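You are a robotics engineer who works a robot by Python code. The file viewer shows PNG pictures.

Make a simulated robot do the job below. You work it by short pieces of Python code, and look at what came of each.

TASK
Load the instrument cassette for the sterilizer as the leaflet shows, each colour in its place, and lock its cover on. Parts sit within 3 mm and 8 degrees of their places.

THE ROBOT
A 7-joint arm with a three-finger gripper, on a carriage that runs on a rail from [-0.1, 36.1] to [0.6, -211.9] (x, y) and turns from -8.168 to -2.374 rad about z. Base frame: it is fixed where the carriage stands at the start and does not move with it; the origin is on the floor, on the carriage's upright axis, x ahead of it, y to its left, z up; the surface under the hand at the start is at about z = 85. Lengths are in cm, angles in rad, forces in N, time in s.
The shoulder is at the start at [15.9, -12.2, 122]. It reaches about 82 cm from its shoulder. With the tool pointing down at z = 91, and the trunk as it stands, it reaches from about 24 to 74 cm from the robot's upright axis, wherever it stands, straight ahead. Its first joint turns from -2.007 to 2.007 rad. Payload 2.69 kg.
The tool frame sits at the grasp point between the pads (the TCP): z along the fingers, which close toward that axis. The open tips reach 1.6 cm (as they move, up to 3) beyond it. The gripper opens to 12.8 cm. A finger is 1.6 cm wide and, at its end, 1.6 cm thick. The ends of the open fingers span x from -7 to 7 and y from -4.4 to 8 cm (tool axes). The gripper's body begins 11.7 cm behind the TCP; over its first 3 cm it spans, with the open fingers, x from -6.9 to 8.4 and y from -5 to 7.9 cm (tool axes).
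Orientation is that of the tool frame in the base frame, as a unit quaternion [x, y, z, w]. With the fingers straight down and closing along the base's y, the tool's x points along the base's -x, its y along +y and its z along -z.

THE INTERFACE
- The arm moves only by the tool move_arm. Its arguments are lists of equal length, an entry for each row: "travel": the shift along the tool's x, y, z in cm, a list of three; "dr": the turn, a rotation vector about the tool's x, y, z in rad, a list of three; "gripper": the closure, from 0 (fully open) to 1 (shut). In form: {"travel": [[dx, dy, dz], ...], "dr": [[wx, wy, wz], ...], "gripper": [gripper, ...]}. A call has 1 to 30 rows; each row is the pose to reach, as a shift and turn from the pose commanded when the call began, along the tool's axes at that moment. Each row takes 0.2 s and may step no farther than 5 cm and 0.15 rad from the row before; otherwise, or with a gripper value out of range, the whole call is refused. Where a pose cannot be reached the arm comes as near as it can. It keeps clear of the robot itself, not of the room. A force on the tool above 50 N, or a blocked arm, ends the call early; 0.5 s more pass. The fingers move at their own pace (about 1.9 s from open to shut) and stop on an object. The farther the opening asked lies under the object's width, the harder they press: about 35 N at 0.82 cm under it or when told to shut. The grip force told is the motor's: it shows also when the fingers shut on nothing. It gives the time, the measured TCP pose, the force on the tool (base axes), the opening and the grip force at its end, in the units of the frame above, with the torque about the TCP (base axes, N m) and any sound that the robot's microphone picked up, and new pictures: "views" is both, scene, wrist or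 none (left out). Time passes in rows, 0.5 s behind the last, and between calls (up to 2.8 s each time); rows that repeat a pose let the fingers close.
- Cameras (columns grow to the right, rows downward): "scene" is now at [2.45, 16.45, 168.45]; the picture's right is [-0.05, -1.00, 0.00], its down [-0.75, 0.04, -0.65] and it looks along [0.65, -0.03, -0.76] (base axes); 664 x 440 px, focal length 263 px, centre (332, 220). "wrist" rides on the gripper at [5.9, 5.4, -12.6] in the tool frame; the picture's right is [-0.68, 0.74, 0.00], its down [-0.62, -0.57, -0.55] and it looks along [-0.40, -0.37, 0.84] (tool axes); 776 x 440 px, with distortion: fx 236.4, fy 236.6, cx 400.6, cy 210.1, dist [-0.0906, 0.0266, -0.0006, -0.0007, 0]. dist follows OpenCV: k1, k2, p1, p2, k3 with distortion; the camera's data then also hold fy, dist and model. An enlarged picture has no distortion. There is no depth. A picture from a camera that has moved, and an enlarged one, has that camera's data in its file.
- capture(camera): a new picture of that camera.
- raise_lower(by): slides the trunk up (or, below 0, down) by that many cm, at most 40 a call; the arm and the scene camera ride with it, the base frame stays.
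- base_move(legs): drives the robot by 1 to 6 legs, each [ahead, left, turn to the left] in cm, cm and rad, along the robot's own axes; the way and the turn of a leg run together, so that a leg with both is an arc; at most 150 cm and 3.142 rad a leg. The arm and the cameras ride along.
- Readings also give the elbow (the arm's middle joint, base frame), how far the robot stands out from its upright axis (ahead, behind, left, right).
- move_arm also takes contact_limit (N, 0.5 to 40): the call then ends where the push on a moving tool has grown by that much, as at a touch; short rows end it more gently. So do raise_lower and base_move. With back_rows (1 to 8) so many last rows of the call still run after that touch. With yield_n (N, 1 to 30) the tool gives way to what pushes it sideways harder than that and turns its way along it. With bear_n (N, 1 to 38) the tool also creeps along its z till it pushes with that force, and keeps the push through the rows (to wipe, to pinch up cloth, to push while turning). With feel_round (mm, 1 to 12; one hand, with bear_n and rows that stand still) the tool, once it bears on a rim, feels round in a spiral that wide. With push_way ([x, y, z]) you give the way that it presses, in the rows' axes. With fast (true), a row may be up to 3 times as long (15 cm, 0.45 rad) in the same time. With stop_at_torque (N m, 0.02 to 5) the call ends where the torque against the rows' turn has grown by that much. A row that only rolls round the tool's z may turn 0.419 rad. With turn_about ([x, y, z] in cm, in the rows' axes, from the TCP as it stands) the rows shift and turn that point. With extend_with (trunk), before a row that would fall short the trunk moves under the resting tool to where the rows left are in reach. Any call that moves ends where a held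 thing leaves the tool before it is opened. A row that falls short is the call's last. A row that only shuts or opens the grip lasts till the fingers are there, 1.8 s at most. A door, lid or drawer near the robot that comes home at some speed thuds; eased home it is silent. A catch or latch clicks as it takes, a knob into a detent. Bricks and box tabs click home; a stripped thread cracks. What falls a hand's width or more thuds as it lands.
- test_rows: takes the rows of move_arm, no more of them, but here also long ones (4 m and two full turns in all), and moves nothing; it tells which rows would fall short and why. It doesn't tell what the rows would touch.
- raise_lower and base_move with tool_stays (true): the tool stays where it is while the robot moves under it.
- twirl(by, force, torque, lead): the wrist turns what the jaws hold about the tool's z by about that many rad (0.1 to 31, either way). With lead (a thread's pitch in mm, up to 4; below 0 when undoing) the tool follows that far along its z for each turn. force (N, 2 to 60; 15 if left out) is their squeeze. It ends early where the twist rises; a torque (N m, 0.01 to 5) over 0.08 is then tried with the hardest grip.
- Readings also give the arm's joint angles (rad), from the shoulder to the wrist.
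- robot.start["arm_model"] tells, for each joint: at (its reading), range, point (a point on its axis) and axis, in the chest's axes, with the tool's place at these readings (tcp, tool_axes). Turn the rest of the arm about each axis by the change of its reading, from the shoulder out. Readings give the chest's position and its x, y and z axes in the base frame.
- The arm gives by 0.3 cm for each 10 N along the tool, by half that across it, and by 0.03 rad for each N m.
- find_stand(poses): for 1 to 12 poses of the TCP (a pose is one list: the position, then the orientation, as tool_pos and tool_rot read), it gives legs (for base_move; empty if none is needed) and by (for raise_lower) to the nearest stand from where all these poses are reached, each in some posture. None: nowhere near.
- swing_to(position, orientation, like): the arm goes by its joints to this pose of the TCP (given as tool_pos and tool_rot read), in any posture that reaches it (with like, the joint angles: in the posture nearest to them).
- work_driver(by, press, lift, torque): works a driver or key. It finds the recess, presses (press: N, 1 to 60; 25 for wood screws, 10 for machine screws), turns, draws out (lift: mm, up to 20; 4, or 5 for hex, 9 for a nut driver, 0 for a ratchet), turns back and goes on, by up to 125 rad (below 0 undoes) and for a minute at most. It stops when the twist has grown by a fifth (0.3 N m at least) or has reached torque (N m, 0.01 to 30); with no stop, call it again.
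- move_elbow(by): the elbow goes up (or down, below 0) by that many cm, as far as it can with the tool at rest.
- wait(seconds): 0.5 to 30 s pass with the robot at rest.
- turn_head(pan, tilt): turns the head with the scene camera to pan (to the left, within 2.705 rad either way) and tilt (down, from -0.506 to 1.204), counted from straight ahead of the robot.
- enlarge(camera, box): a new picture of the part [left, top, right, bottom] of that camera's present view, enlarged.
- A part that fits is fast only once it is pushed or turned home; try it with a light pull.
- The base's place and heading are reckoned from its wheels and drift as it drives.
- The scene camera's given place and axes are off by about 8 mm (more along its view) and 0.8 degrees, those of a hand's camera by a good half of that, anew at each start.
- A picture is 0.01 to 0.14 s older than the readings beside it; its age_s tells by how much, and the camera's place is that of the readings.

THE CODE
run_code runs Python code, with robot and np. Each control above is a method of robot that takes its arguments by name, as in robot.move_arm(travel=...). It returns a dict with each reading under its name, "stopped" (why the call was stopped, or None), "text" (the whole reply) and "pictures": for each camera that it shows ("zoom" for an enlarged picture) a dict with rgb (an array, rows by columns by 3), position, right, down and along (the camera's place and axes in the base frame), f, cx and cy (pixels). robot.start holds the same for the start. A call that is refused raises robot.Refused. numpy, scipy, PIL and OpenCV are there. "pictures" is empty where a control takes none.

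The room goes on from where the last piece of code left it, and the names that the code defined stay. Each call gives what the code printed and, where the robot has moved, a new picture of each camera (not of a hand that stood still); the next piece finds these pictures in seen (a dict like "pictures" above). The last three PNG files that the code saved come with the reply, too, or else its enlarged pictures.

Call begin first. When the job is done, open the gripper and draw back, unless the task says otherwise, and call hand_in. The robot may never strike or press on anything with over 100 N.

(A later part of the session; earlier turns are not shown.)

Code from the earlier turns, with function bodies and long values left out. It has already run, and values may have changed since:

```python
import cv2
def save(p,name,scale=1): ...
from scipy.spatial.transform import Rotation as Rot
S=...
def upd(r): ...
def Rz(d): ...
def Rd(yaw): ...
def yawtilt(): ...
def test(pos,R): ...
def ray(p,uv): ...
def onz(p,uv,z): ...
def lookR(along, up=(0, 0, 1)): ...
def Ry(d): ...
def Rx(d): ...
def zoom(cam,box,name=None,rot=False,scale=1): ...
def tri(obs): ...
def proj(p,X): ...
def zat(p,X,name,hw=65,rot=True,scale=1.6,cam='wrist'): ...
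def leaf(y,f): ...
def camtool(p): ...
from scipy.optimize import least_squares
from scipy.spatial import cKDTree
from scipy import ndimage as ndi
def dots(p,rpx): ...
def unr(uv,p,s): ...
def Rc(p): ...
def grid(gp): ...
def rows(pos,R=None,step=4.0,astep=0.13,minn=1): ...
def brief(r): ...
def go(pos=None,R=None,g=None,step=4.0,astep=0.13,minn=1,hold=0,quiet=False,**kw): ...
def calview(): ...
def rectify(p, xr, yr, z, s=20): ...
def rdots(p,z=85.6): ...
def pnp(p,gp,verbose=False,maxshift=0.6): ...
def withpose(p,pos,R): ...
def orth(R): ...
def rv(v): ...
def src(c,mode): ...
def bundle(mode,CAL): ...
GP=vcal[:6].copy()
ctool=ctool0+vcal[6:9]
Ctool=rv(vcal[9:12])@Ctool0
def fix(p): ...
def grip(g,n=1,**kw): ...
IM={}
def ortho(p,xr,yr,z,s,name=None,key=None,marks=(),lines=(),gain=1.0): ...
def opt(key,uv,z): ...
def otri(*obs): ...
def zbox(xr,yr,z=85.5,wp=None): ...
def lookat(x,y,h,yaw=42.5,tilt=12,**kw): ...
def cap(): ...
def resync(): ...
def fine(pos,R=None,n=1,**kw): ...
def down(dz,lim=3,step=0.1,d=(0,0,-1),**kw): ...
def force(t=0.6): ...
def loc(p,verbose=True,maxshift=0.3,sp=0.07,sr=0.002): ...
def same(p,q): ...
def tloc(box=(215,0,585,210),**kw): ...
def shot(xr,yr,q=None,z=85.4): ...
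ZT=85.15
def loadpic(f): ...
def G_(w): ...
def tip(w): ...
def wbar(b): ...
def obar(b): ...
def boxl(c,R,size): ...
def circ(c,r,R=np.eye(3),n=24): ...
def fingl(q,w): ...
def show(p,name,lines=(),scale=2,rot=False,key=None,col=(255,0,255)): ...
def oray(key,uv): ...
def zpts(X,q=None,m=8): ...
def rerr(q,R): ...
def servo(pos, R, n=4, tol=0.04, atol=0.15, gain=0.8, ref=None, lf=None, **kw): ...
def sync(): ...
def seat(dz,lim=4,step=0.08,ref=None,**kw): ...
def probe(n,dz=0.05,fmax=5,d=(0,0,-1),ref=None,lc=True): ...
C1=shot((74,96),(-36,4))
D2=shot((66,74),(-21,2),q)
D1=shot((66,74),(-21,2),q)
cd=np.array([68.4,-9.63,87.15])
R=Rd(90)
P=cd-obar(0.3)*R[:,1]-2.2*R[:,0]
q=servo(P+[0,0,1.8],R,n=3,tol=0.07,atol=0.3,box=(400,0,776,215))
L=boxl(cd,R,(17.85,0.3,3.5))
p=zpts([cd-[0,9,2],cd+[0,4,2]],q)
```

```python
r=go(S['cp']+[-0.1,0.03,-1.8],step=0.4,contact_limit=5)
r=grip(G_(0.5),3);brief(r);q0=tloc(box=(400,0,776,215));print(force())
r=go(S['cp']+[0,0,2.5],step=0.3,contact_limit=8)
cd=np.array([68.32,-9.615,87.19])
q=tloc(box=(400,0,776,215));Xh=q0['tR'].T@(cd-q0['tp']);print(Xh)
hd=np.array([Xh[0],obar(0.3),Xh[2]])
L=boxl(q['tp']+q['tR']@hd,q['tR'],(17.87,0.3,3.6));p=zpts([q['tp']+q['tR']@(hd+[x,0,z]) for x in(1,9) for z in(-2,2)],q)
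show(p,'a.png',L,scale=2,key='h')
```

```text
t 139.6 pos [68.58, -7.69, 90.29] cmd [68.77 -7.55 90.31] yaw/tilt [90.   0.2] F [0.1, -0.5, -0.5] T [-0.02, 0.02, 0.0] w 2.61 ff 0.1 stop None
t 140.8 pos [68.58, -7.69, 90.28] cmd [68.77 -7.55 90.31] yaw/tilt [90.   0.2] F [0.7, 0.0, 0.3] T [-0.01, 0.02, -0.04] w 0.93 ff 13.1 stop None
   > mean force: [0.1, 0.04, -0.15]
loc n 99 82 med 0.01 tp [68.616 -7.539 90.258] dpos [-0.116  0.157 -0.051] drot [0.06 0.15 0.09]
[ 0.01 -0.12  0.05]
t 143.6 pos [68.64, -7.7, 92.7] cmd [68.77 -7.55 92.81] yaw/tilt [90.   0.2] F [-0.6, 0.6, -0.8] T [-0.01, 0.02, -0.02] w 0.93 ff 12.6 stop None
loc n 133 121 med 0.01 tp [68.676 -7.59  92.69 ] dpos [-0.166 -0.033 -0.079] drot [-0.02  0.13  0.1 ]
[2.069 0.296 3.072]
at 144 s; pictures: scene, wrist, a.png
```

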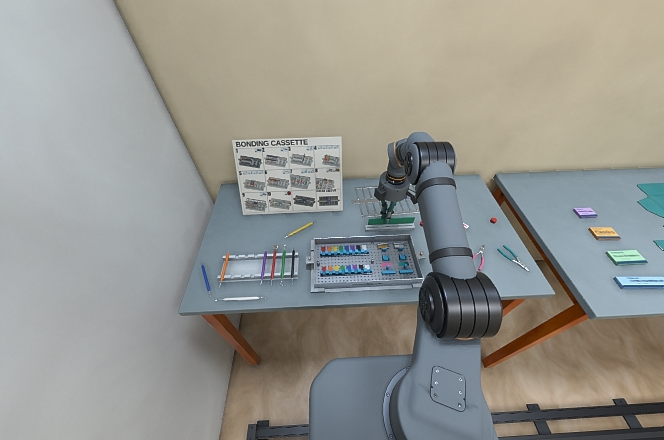

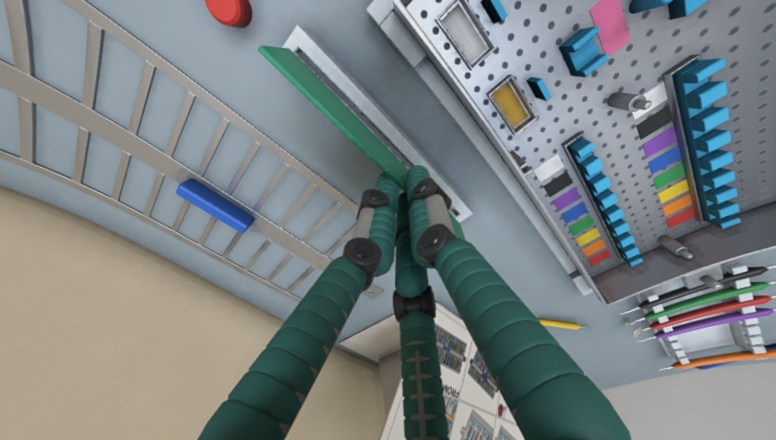

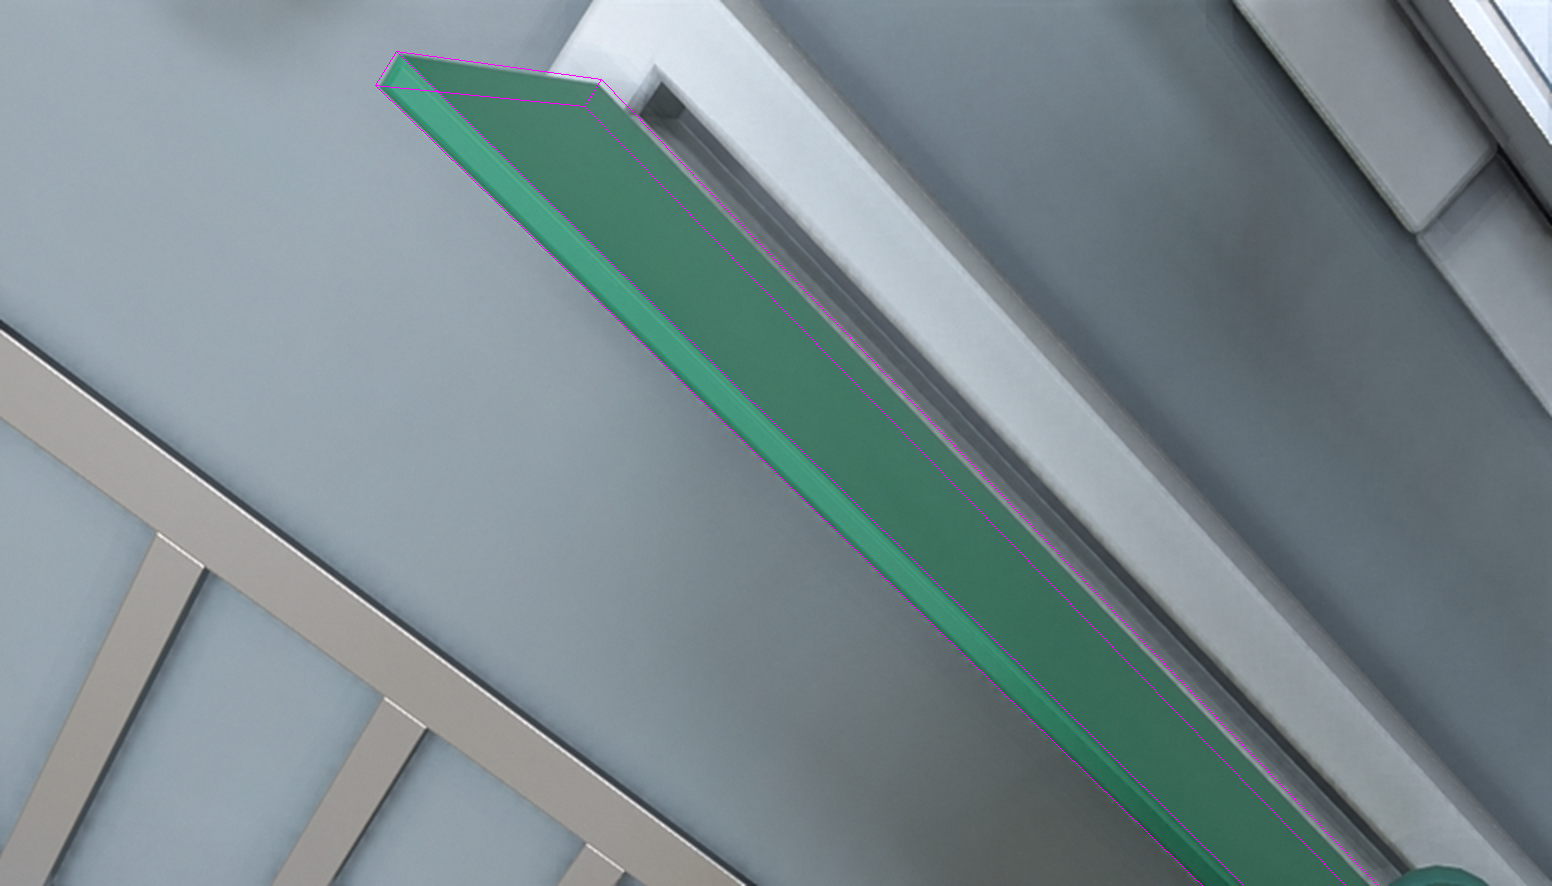

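```python
hd=np.array([2.05,0.31,3.07]);R=Rd(0)
cs=np.array([52.83,-1.65,87.25]);P=cs-R@hd;print(P)
r=go(S['cp']+[0,0,5],quiet=True)
r=go(P+[0,0,7],R,step=3,quiet=True)
r=go(P+[0,0,4.2],R,step=1.5)
hb=hd+[0,0,1.8]
q=servo(P+[0,0,4.0],R,ref=hb,n=6,tol=0.035)
L=boxl(q['tp']+q['tR']@hd,q['tR'],(17.87,0.3,3.6));p=zpts([cs+[-9.5,0,-2],cs+[-9.5,0,6],cs+[-6,0,0]],q)
show(p,'a.png',L+boxl(cs,R,(18,0.42,3.6)),scale=1.6)
```

```text
[54.88 -1.96 90.32]
t 148.5 pos [54.75, -2.05, 94.43] cmd [54.88 -1.96 94.52] yaw/tilt [0.1 0.3] F [0.0, -0.1, -0.8] T [-0.01, 0.02, -0.01] w 0.93 ff 12.6 stop None
  servo 0 err [-0.217  0.042  0.088] rot [-0.    0.46  0.1 ] nd 102
  servo 1 err [-0.019  0.035  0.056] rot [-0.03 -0.1   0.11] nd 105
  servo 2 err [ 0.103 -0.022 -0.045] rot [ 0.   -0.07 -0.46] nd 100
  servo 3 err [0.034 0.001 0.012] rot [-0.02 -0.12  0.13] nd 103
at 150 s; pictures: scene, wrist, a.png
```

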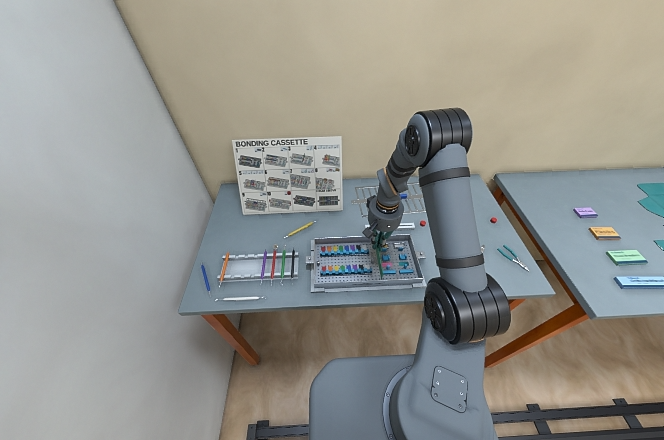

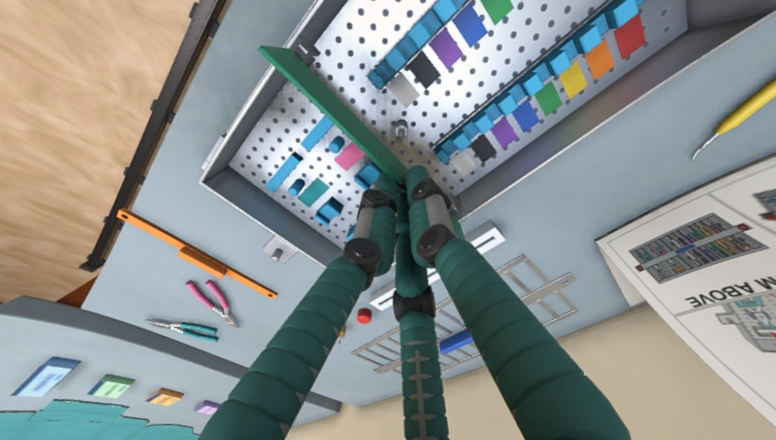

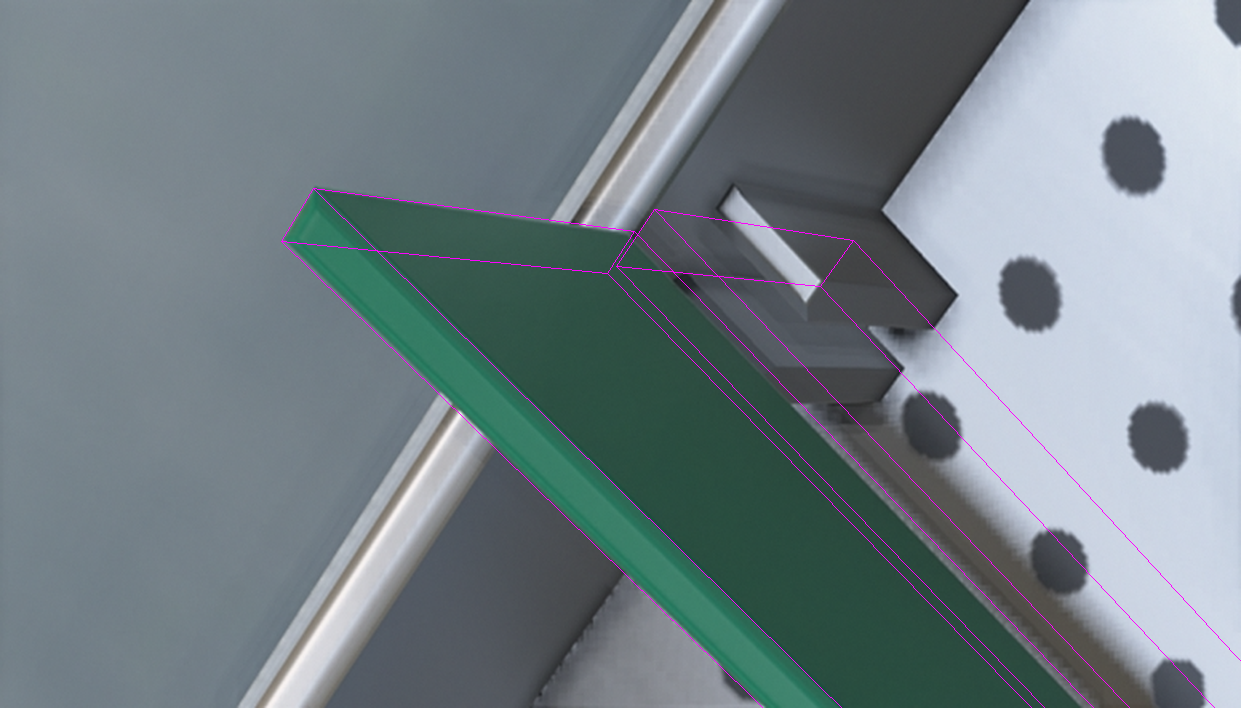

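```python
r=go(S['cp']-[0,0,0.9],step=0.1,contact_limit=3,quiet=True)
q=tloc();print(q['tp']+q['tR']@hb,rerr(q,R),force())
if not r.get('bad'):
    r=go(S['cp']-[0,0,1.1],step=0.1,contact_limit=3,quiet=True)
    q=tloc();print(q['tp']+q['tR']@hb,rerr(q,R),force())
L=boxl(q['tp']+q['tR']@hd,q['tR'],(17.87,0.3,3.6));p=zpts([cs+[-9.5,0,-2],cs+[-9.5,0,6],cs+[-6,0,0]],q)
show(p,'a.png',L,scale=1.2)
```

```text
loc n 113 98 med 0.01 tp [54.825 -1.941 93.582] dpos [-0.189 -0.028 -0.032] drot [0.1  0.06 0.04]
[52.787 -1.636 88.707] [-0.049 -0.138  0.048] [ 0.01  0.04 -0.04]
loc n 110 101 med 0.011 tp [54.835 -1.967 92.453] dpos [-0.113  0.022 -0.049] drot [ 0.06 -0.01  0.07]
[52.793 -1.659 87.58 ] [ 0.012 -0.093  0.072] [-0.36  0.14 -0.32]
at 156 s; pictures: scene, wrist, a.png
```

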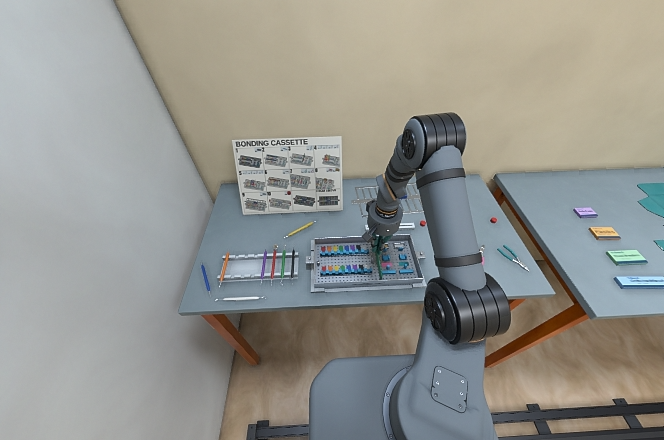

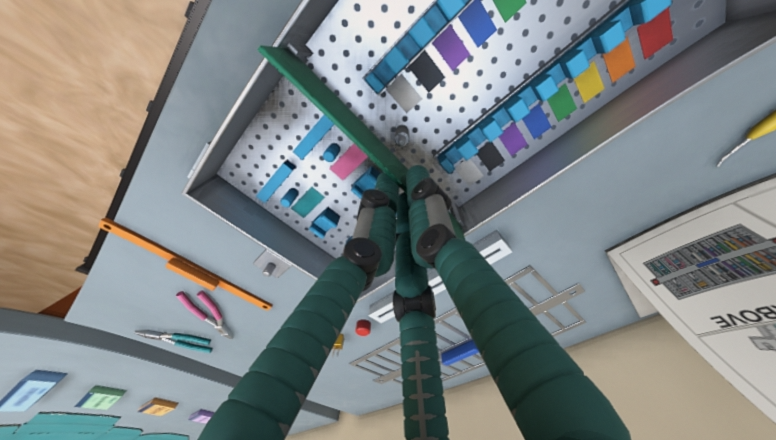

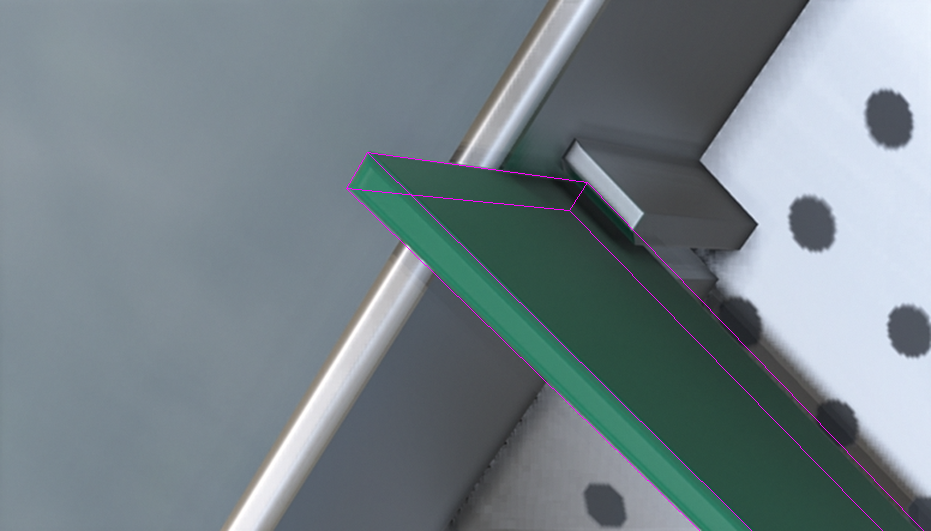

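```python
q=seat(2.4,4,step=0.1,ref=hb)
q=probe(3,0.08,5,ref=hb)
L=boxl(q['tp']+q['tR']@hd,q['tR'],(17.87,0.3,3.6));p=zpts([cs+[-9.5,0,-2],cs+[-9.5,0,6],cs+[-6,0,0]],q)
show(p,'a.png',L,scale=1.2)
```

```text
t 161.9 pos [54.87, -2.07, 90.19] cmd [54.97 -2.   90.05] yaw/tilt [-0.   0.1] F [0.5, 0.0, 0.4] T [0.0, -0.02, -0.01] w 0.93 ff 12.1 stop stopped in row 25: the force on the tool changed by as much as was asked; the commanded pose now lies on the row's line, as far along as the tool got
   > stopped in row 25: the force on the tool changed by as much as was asked; the commanded pose now lies on the row's line, as far along as the tool got
loc n 100 89 med 0.011 tp [54.834 -1.936 90.159] dpos [-0.209 -0.087  0.022] drot [0.11 0.1  0.15]
ref at [52.786 -1.633 85.288] F [0.55 0.16 0.36] T [-0.03, 0.02, -0.02]
cmd [55.04 -1.85 90.06] at [52.79 -1.64 85.29] F [ 0.16 -0.21  0.51] T [-0.01, 0.0, 0.0] []
cmd [55.04 -1.85 89.98] at [52.79 -1.64 85.28] F [ 0.87 -0.19  2.79] T [-0.01, 0.05, 0.03] []
cmd [55.04 -1.85 89.9 ] at [52.79 -1.63 85.28] F [-0.14 -0.24  5.47] T [0.03, 0.04, -0.02] []
at 165 s; pictures: scene, wrist, a.png
```

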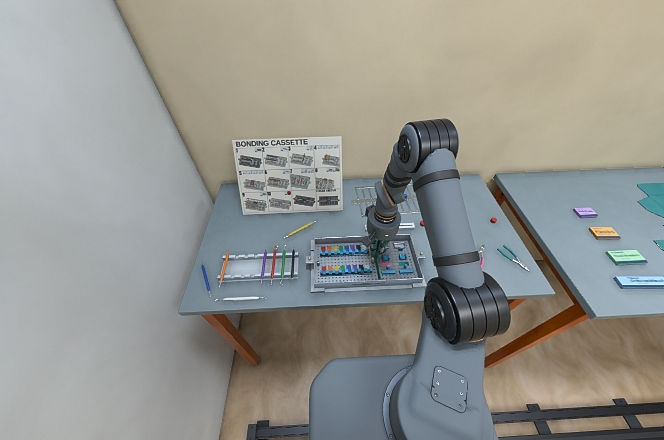

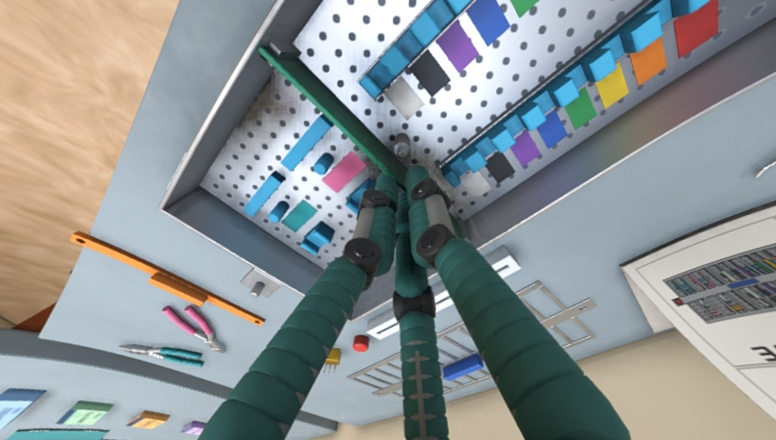

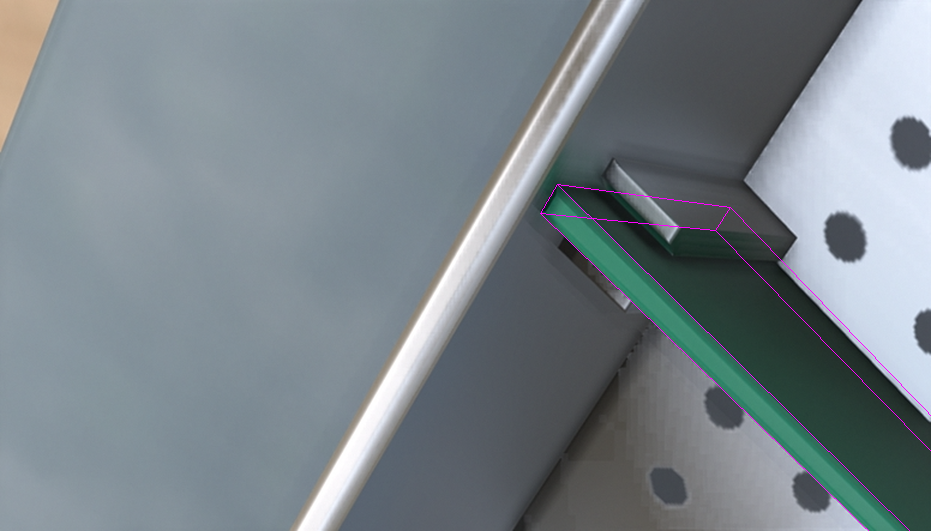

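```python
ZT=85.05
r=go(S['cp']+[0,0,0.15],quiet=True)
r=grip(G_(1.8),2);r=go(S['cp']+[0,0,3],step=1,quiet=True);r=go([52,0,100],Rd(20),g=0.3,hold=2)
q=tloc();show(shot((43,63),(-8,20),q),'a.png',scale=1.6,rot=True)
W={'R':np.eye(3),'t':np.zeros(3)}
def fix(p):
    pos,R=camtool(p);R=W['R']@orth(R);pos=W['R']@pos+W['t']; q=withpose(p,pos+R@ctool,R@Ctool); q['tp']=pos;q['tR']=R; return q
def upd(r):
    if 'tool_pos' in r:
        S['pos']=W['R']@np.array(r['tool_pos'])+W['t'];S['R']=W['R']@Rot.from_quat(r['tool_rot']).as_matrix();S['last']=r
    return r
r=upd(robot.base_move(legs=[[0,20,0]],tool_stays=True));print(r['text']);resync()
q2=tloc(maxshift=0.55,sp=0.5,sr=0.01)
```

```text
t 169.1 pos [51.69, -0.2, 99.97] cmd [ 52.   0. 100.] yaw/tilt [20.   0.1] F [-0.1, 0.2, 0.3] T [-0.01, -0.02, -0.01] w 8.92 ff 0.0 stop None
   > mean force: [-0.4, 0.05, 0.33]
loc n 174 157 med 0.01 tp [51.873 -0.077 99.962] dpos [-0.108 -0.037 -0.053] drot [0.06 0.05 0.06]
time_s: 173.7
tool_pos: [51.98, 0.04, 99.94]
tool_rot: [-0.175, 0.985, 0.0, 0.001]
force: [0.3, 0.5, 0.0]
ft_torque: [-0.03, 0.03, -0.02]
gripper_width: 8.92
finger_force: 0.1
joint angles: [0.749, -0.48, 0.63, 1.918, -0.175, 0.689, -0.798]
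elbow: [36.55, 4.18, 145.3]
trunk travel left (down, up): [-85.8, 13.2]
robot x, y, heading: [0.19, 19.82, 0.001]
stands out: [59.0, 21.9, 37.0, 253.0]
chest position: [0.01, 20.08, 124.08]
chest axes: [[1.0, 0.0036, 0.0], [-0.0036, 1.0, 0.0], [0.0, 0.0, 1.0]]
head pan, tilt: [-0.051, 0.857]
loc n 177 114 med 0.025 tp [ 51.973   0.238 100.024] dpos [0. 0. 0.] drot [ 0. -0.  0.]
at 174 s; pictures: scene, wrist, a.png
```

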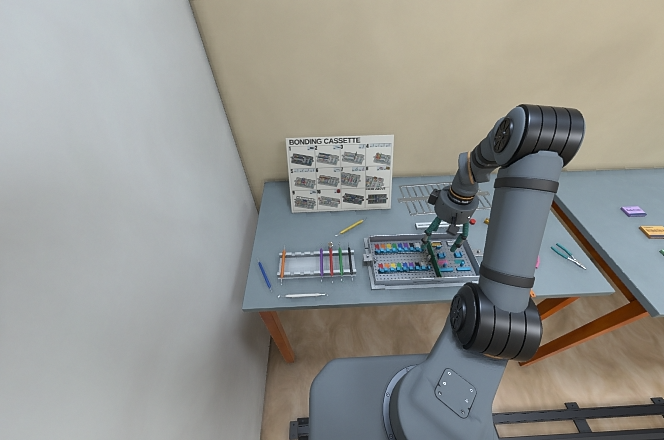

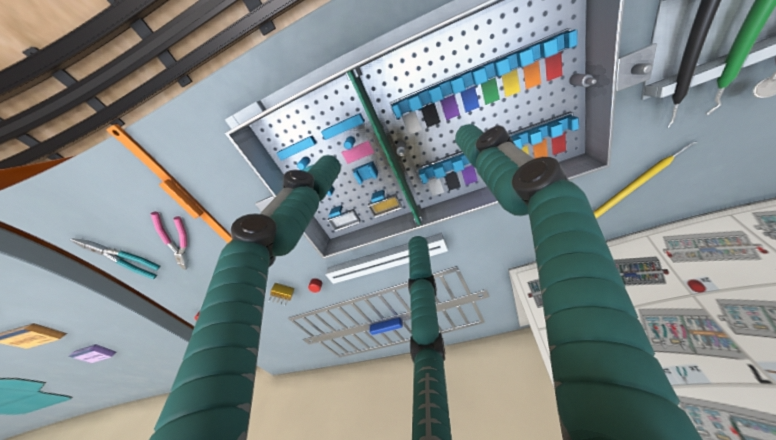

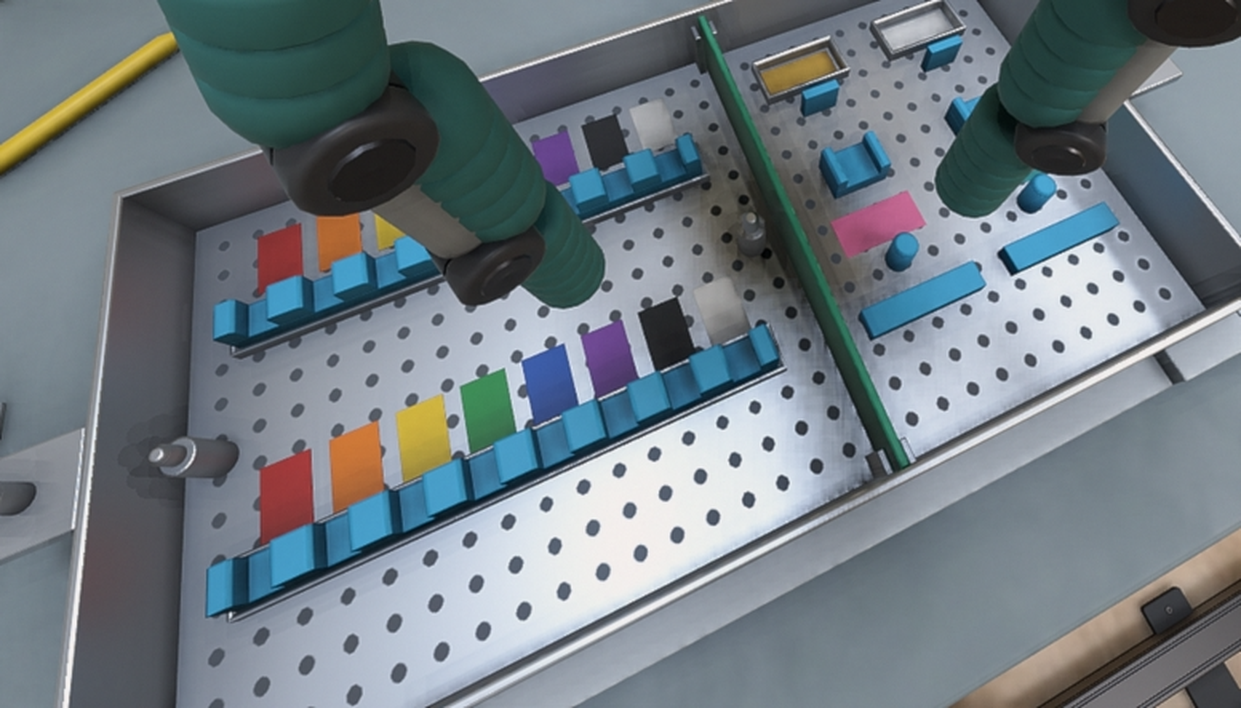

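```python
def loc(p,verbose=True,maxshift=0.3,sp=0.1,sr=0.002):
    X,im=rdots(p,GP[2]); G=grid(GP); T=cKDTree(G[:,:2])
    if X is None or len(X)<6:
        print('few dots');return p
    uv=proj(p,X)
    best=max(((np.exp(-(T.query(X[:,:2]+[a,b])[0]/0.15)**2).sum(),a,b) for a in np.arange(-maxshift,maxshift+.01,0.05) for b in np.arange(-maxshift,maxshift+.01,0.05)))
    dd,ii=T.query(X[:,:2]+best[1:]); ok=dd<0.15
    if ok.sum()<6:
        print('few dots');return p
    def mk(v):
        R=rv(v[3:])@p['tR'];tp=p['tp']+v[:3];q=withpose(p,tp+R@ctool,R@Ctool);q['tp']=tp;q['tR']=R;return q
    v=np.r_[best[1],best[2],0,0,0,0]
    sc_=p['f']/450*0.35;scl=np.array([.1,.1,.1,.003,.003,.003])
    for th in [0.1,0.06,0.05]:
        def f(u):
            w=v+u*scl
            e=(proj(mk(w),G[ii[ok]])-uv[ok]).ravel()/sc_
            return np.r_[np.sign(e)*np.sqrt(2*(np.sqrt(1+e*e)-1)),w[:3]/sp,w[3:]/sr]
        v=v+least_squares(f,np.zeros(6),diff_step=None,method='trf').x*scl
        dd,ii=T.query(onz(mk(v),uv,GP[2])[:,:2]); ok=dd<th
    q=mk(v);q['nd']=int(ok.sum());q['dv']=v
    if verbose: print('loc n',len(X),ok.sum(),'med',np.round(np.median(dd[ok]),3),'tp',q['tp'],'dpos',v[:3],'drot',np.round(np.degrees(v[3:]),2))
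    return q
q2=tloc(maxshift=0.55,sp=0.5,sr=0.01)
r=lookat(53,13,111);q2=tloc(maxshift=0.55,sp=0.5,sr=0.01)
r=go([53,36,100],Ry(8)@Rd(42.5),g=0,hold=2)
I1=shot((40,64),(24,46));ortho(I1,(38,66),(22,50),86.5,42,'a.png','I1')
```

```text
loc n 178 154 med 0.01 tp [ 51.98   0.25 100.  ] dpos [ 0.007  0.013 -0.024] drot [ 0.04 -0.08  0.11]
t 175.1 pos [57.75, 13.29, 97.38] cmd [57.92 13.15 97.54] yaw/tilt [41.9 12. ] F [0.3, 0.0, 0.3] T [-0.01, 0.02, 0.01] w 8.92 ff 0.0 stop None
   > mean force: [0.32, 0.52, 0.31]
loc n 142 130 med 0.01 tp [57.716 13.163 97.492] dpos [-0.06  -0.157  0.003] drot [0.01 0.02 0.05]
t 176.9 pos [53.1, 35.92, 99.85] cmd [ 53.  36. 100.] yaw/tilt [42.2  7.9] F [0.4, 0.7, -0.6] T [0.05, -0.01, 0.0] w 12.8 ff 0.0 stop None
   > mean force: [0.08, 1.02, -0.16]
at 177 s; pictures: scene, wrist, a.png
```

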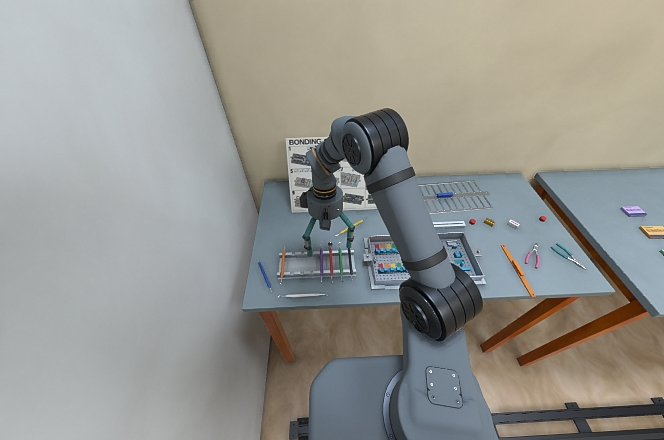

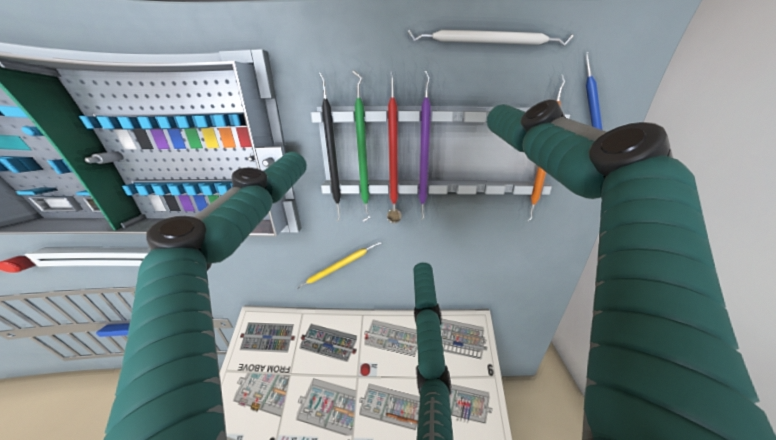

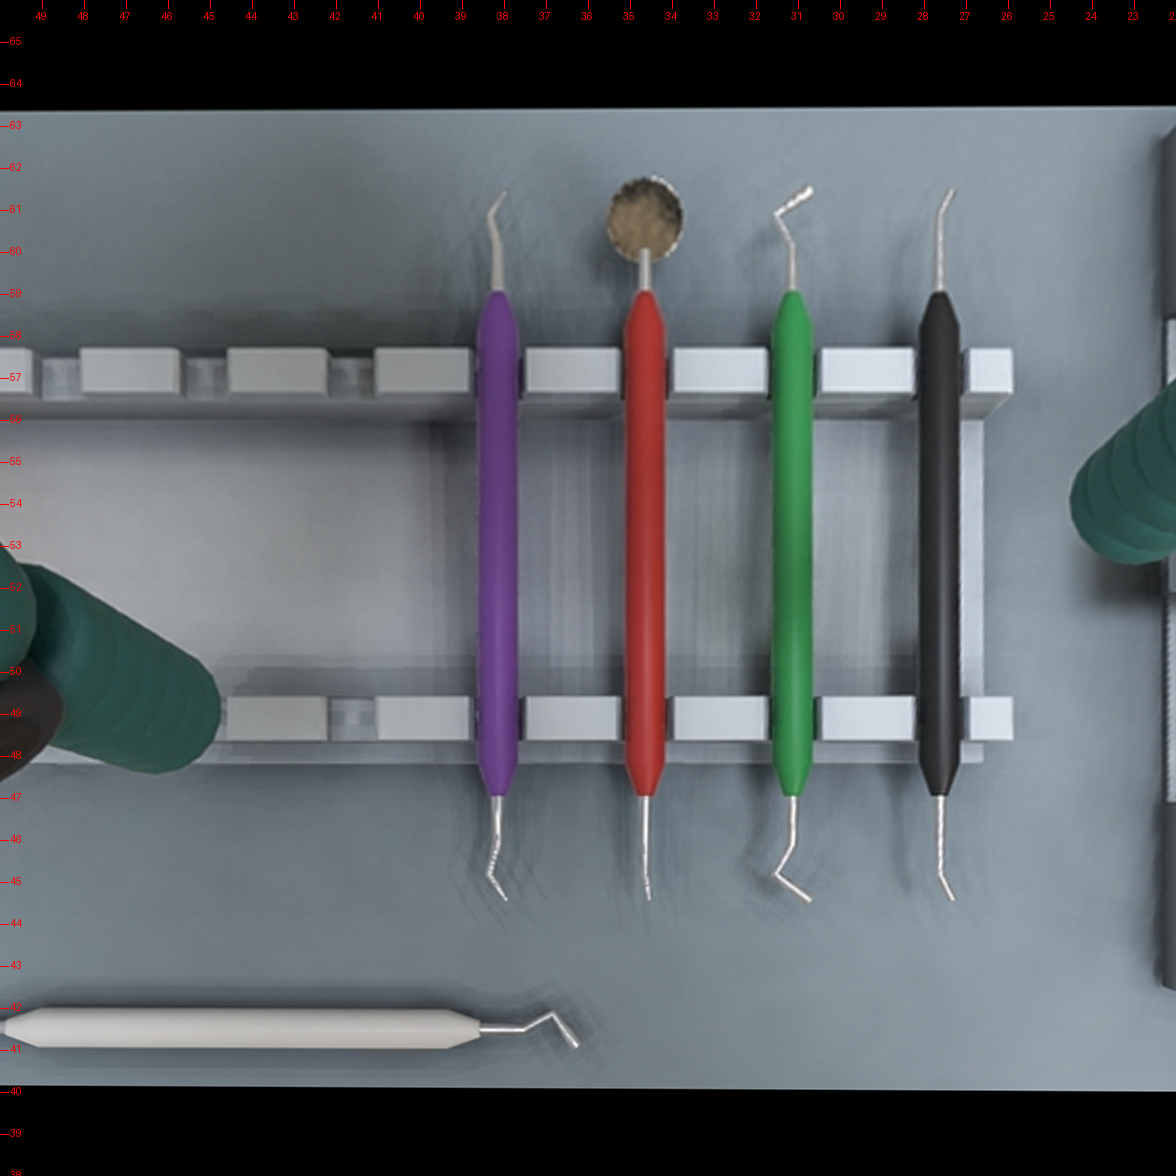

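```python
r=go([52,48,100],Ry(8)@Rd(42.5),g=0,hold=2)
I2=shot((40,64),(24,46));ortho(I2,(42,64),(24,42),86.5,42,'a.png','I2')
I3=shot((38,63),(40,62));ortho(I3,(38,64),(34,66),85.5,40,'b.png','I3')
r=go([68,26,100],Ry(0)@Rd(42.5),g=0,hold=2)
I4=shot((62,78),(14,36));ortho(I4,(62,78),(14,38),85.5,42,'c.png','I4')
```

```text
t 178.3 pos [51.85, 47.84, 99.98] cmd [ 52.  48. 100.] yaw/tilt [42.2  7.9] F [-0.3, -0.2, -0.3] T [0.03, 0.0, -0.03] w 12.8 ff 0.1 stop None
   > mean force: [0.21, 0.41, 0.28]
t 180.3 pos [67.98, 26.1, 99.88] cmd [ 68.  26. 100.] yaw/tilt [42.7  0.3] F [-0.6, 0.0, -0.4] T [-0.07, 0.01, -0.03] w 12.8 ff 0.0 stop None
   > mean force: [0.58, -0.76, -0.23]
at 180 s; pictures: scene, wrist, a.png, b.png, c.png
```

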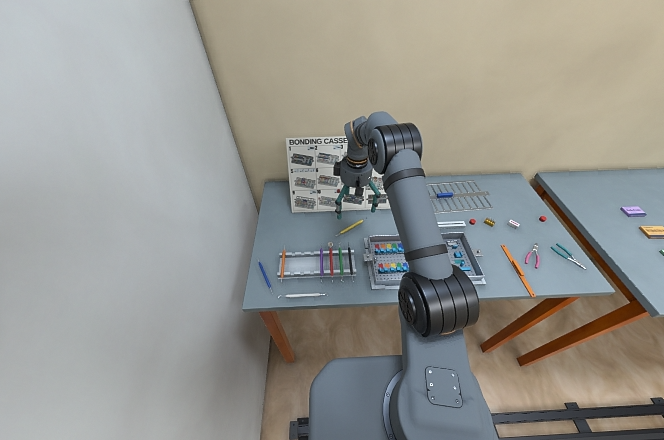

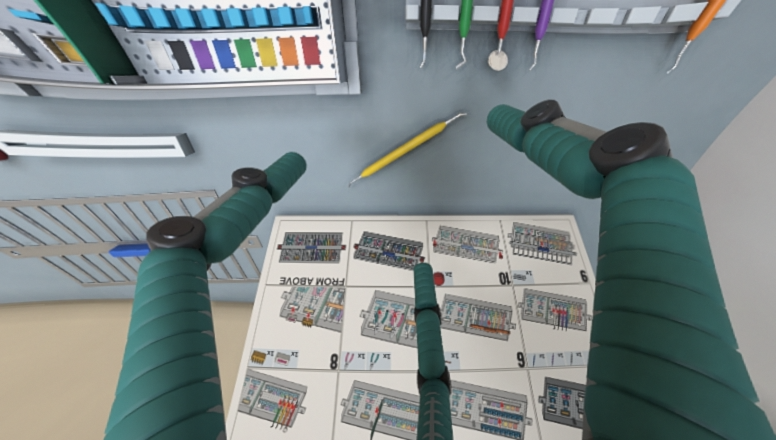

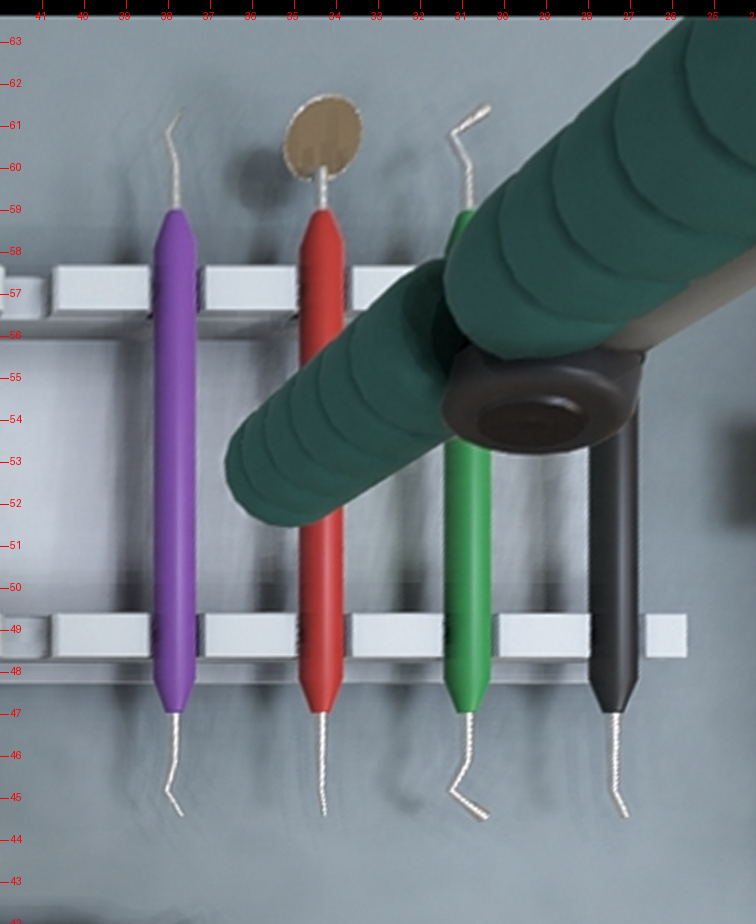

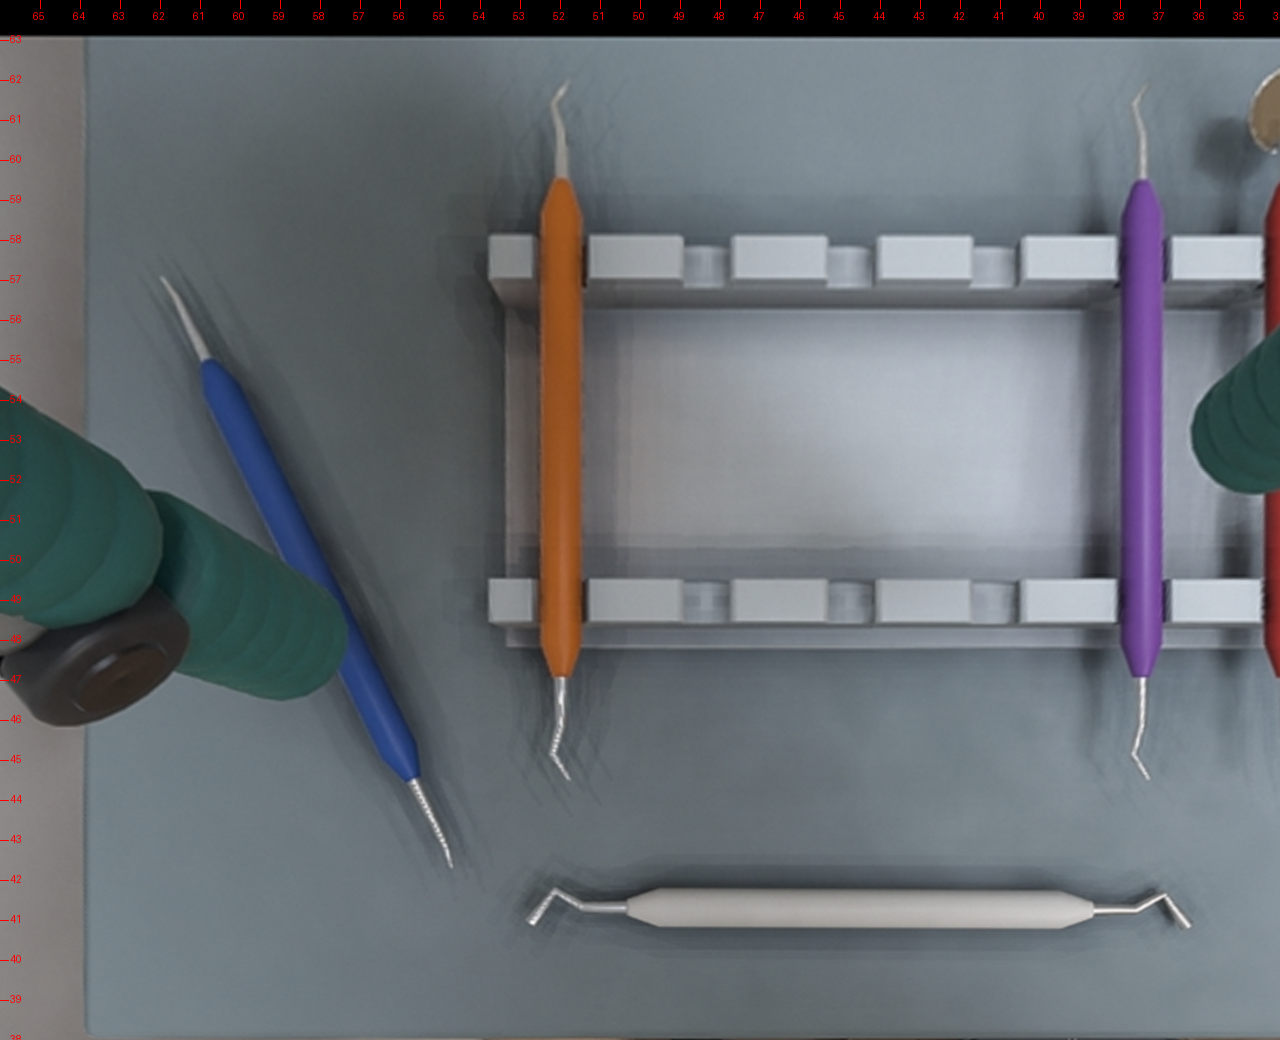

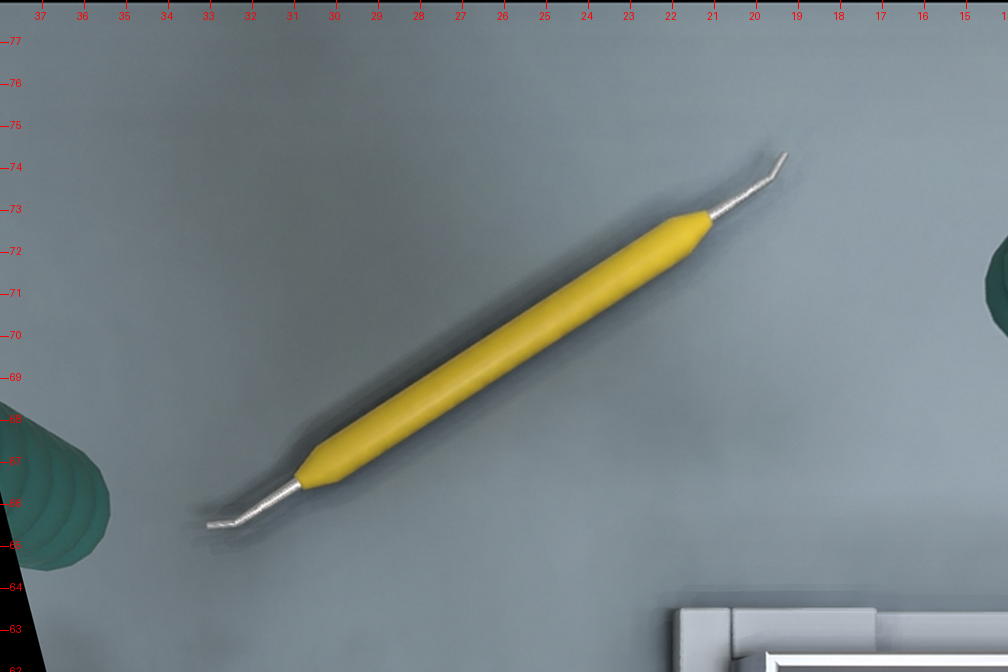

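```python
for n,a,b in [('purple far',(498,291),(176,209)),('purple near',(499,796),(175,712)),('red far',(645,291),(322,209)),('red near',(646,796),(322,712)),('green near',(793,796),(468,712)),('black near',(940,796),(615,712)),('green tip',(810,900),(487,819)),('green knee',(776,875),(451,791)),('rack tooth',(1012,739),(686,656)),('rack floor',(470,420),(215,339))]:
    print(n,otri(('I1',a),('I2',b)))
for n,a,b in [('white end',(481,1028),(1094,909)),('white tip',(577,1046),(1189,927))]: print(n,otri(('I1',a),('I3',b)))
for n,uv in [('blue far',(208,359)),('blue near',(413,778)),('white L',(626,907)),('white R',(1094,909))]: print(n,opt('I3',uv,85.52))
for n,uv in [('or far',(562,178)),('or near',(560,677))]: print(n,opt('I3',uv,87.3))
for n,uv in [('y far',(711,216)),('y near',(298,483))]: print(n,opt('I4',uv,85.52))
r=go([53,34,99],Rd(100),g=G_(2.9))
print(r["joints allow a turn about the tool's z of"],r['joint angles'])
r=go([53,34,99],Rd(179.9))
print(r["joints allow a turn about the tool's z of"],r['joint angles'])
test([52.8,17.4,89.2],Rd(180))
```

```text
purple far (array([58.72, 38.08, 87.22]), array([0.03, 0.03]))
purple near (array([47.04, 38.06, 87.12]), array([0.01, 0.01]))
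red far (array([58.74, 34.67, 87.18]), array([0.03, 0.03]))
red near (array([47.04, 34.65, 87.12]), array([0.01, 0.01]))
green near (array([47.04, 31.22, 87.07]), array([0.01, 0.01]))
black near (array([47.04, 27.79, 87.07]), array([0.01, 0.01]))
green tip (array([44.59, 30.83, 87.15]), array([0.05, 0.05]))
green knee (array([45.2 , 31.61, 87.07]), array([0.01, 0.01]))
rack tooth (array([48.36, 26.09, 87.01]), array([0.02, 0.02]))
rack floor (array([54.69, 38.38, 90.19]), array([0.1, 0.1]))
white end (array([41.29, 38.65, 85.49]), array([0.02, 0.02]))
white tip (array([40.84, 36.28, 85.5 ]), array([0.02, 0.02]))
blue far [55.019 60.791 85.52 ]
blue near [44.551 55.669 85.52 ]
white L [41.329 50.348 85.52 ]
white R [41.279 38.657 85.52 ]
or far [58.683 51.68  87.3  ]
or near [47.017 51.727 87.3  ]
y far [72.848 21.075 85.52 ]
y near [66.496 30.901 85.52 ]
t 182.5 pos [52.88, 33.81, 98.93] cmd [53. 34. 99.] yaw/tilt [100.1   0.4] F [0.3, -0.3, 0.6] T [0.04, 0.03, 0.02] w 2.9 ff 0.0 stop None
[4.538, -1.571] [0.349, -0.881, 0.689, 1.84, -0.187, 0.702, -1.386]
t 185.2 pos [53.0, 33.93, 98.97] cmd [53. 34. 99.] yaw/tilt [-179.7    0.1] F [0.4, 0.2, -0.4] T [0.01, 0.0, -0.01] w 2.9 ff 0.1 stop None
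[5.934, -0.175] [0.389, -0.93, 0.707, 1.803, -0.188, 0.733, -2.791]
every row is in reach
at 185 s; pictures: scene, wrist
```

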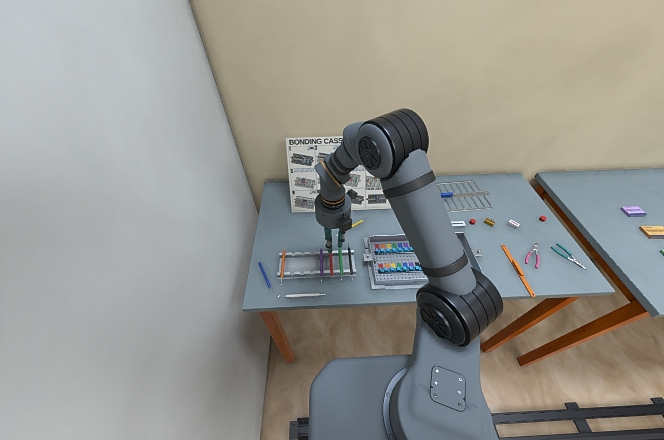

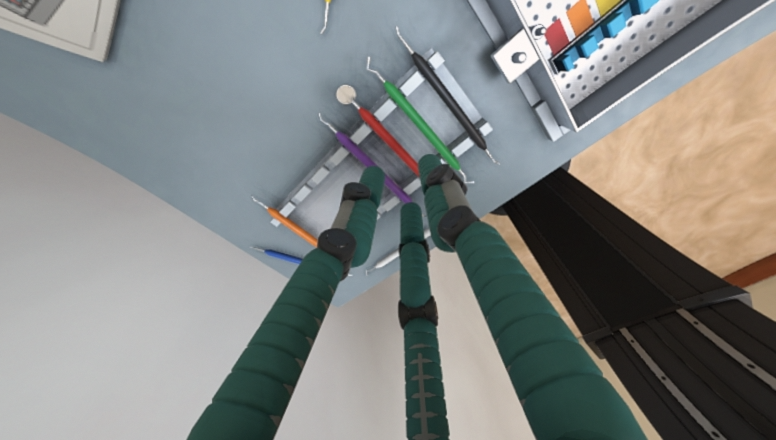

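```python
from scipy.optimize import minimize
HR=0.475
def inst_sil(c,ax,cam,smin=-5.85,smax=5.85):
    s=np.r_[np.linspace(-5.85,-4.95,6),np.linspace(-4.7,4.7,40),np.linspace(4.95,5.85,6)];s=s[(s>=smin)&(s<=smax)]
    r=np.interp(np.abs(s),[4.9,5.85],[HR,0.2]);A=c+s[:,None]*ax
    n=np.cross(ax,A-cam);n/=np.linalg.norm(n,axis=1)[:,None]
    return A+r[:,None]*n,A-r[:,None]*n,n,s
def samp(im,uv):
    return np.stack([ndi.map_coordinates(im[...,k],[uv[:,1],uv[:,0]],order=1,mode='nearest') for k in range(3)],1)
def fit_inst(p,c,ax,smin=-5.85,smax=5.85,rng=0.4,arng=3,name=None,scale=1.4,extra=()):
    c=np.array(c,float);ax=np.array(ax,float);ax/=np.linalg.norm(ax);lat=np.cross([0,0,1],ax);lat/=np.linalg.norm(lat)
    im=cv2.GaussianBlur(np.sqrt(np.asarray(p['rgb']).astype(np.float32)),(0,0),0.8);cam=p['position']
    def pose(v): return c+v[0]*ax+v[1]*lat,Rz(v[2])@ax
    def score(v,e=0.04):
        cc,a=pose(v);A,Bb,n,s=inst_sil(cc,a,cam,smin,smax)
        X=np.vstack([A,Bb]);N=np.vstack([n,-n]);w=np.r_[np.where(abs(s)>4.9,2,1),np.where(abs(s)>4.9,2,1)]
        for sg in(-1,1):
            if smin<=sg*5.85<=smax: X=np.vstack([X]+[cc+sg*5.87*a+k*lat for k in(-0.08,0,0.08)]);N=np.vstack([N,a,a,a]);w=np.r_[w,2,2,2]
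        d=np.linalg.norm(samp(im,proj(p,X+e*N))-samp(im,proj(p,X-e*N)),axis=1)
        return (w*np.sqrt(d)).sum()/w.sum()
    best=max((score([0,b,a],0.08),b,a) for b in np.arange(-rng,rng+.01,0.06) for a in np.arange(-arng,arng+.01,0.6))
    v=[0,best[1],best[2]];v[0]=max((score([x,v[1],v[2]],0.06),x) for x in np.arange(-rng-.1,rng+.11,0.05))[1]
    v=np.array(v);o=minimize(lambda v:-score(v),v,method='Nelder-Mead',options=dict(initial_simplex=np.vstack([v,v+np.diag([0.05,0.03,0.3])]),xatol=0.003,fatol=1e-4));v=o.x
    cc,a=pose(v);print('fit d(ax,lat,yaw)',np.round(v,2),'c',cc,'yaw',np.round(np.degrees(np.arctan2(a[1],a[0])),2),'score',round(-o.fun,2))
    if name:
        A,Bb,n,s=inst_sil(cc,a,cam);show(p,name,[list(A)+list(Bb[::-1])+[A[0]]]+list(extra),scale=scale,key='h')
    return cc,a
OI=obar(0.95);WI=wbar(0.95);print(OI,WI,tip(WI))
def ipose(c,R,e=0.35): return np.array(c)-R@[0,OI,tip(WI)-e]
c=np.array([52.88,34.66,87.12]);R=Rd(180);P=ipose(c,R);print(P)
r=go(P+[0,0,1.3],R,step=1.5,hold=1)
q=cap();p=zpts([c+R[:,0]*s for s in(-1,8.6)],q,m=12)
c,a=fit_inst(p,c,R[:,0],smin=-0.5,name='a.png',extra=fingl(q,2.9));print(q['tp'],rerr(q,R))
```

```text
0.425 1.7999999999999998 2.79630035524124
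[52.88  35.085 89.566]
t 186.8 pos [52.91, 34.95, 90.82] cmd [52.88 35.08 90.87] yaw/tilt [-179.9    0. ] F [-0.9, 0.3, -0.1] T [0.01, -0.02, -0.03] w 2.9 ff 0.0 stop None
fit d(ax,lat,yaw) [-0.22  0.17 -0.2 ] c [52.659 34.829 87.12 ] yaw -0.2 score 1.8
[52.974 35.116 90.888] [ 0.205 -0.018 -0.006]
at 187 s; pictures: scene, wrist, a.png
```

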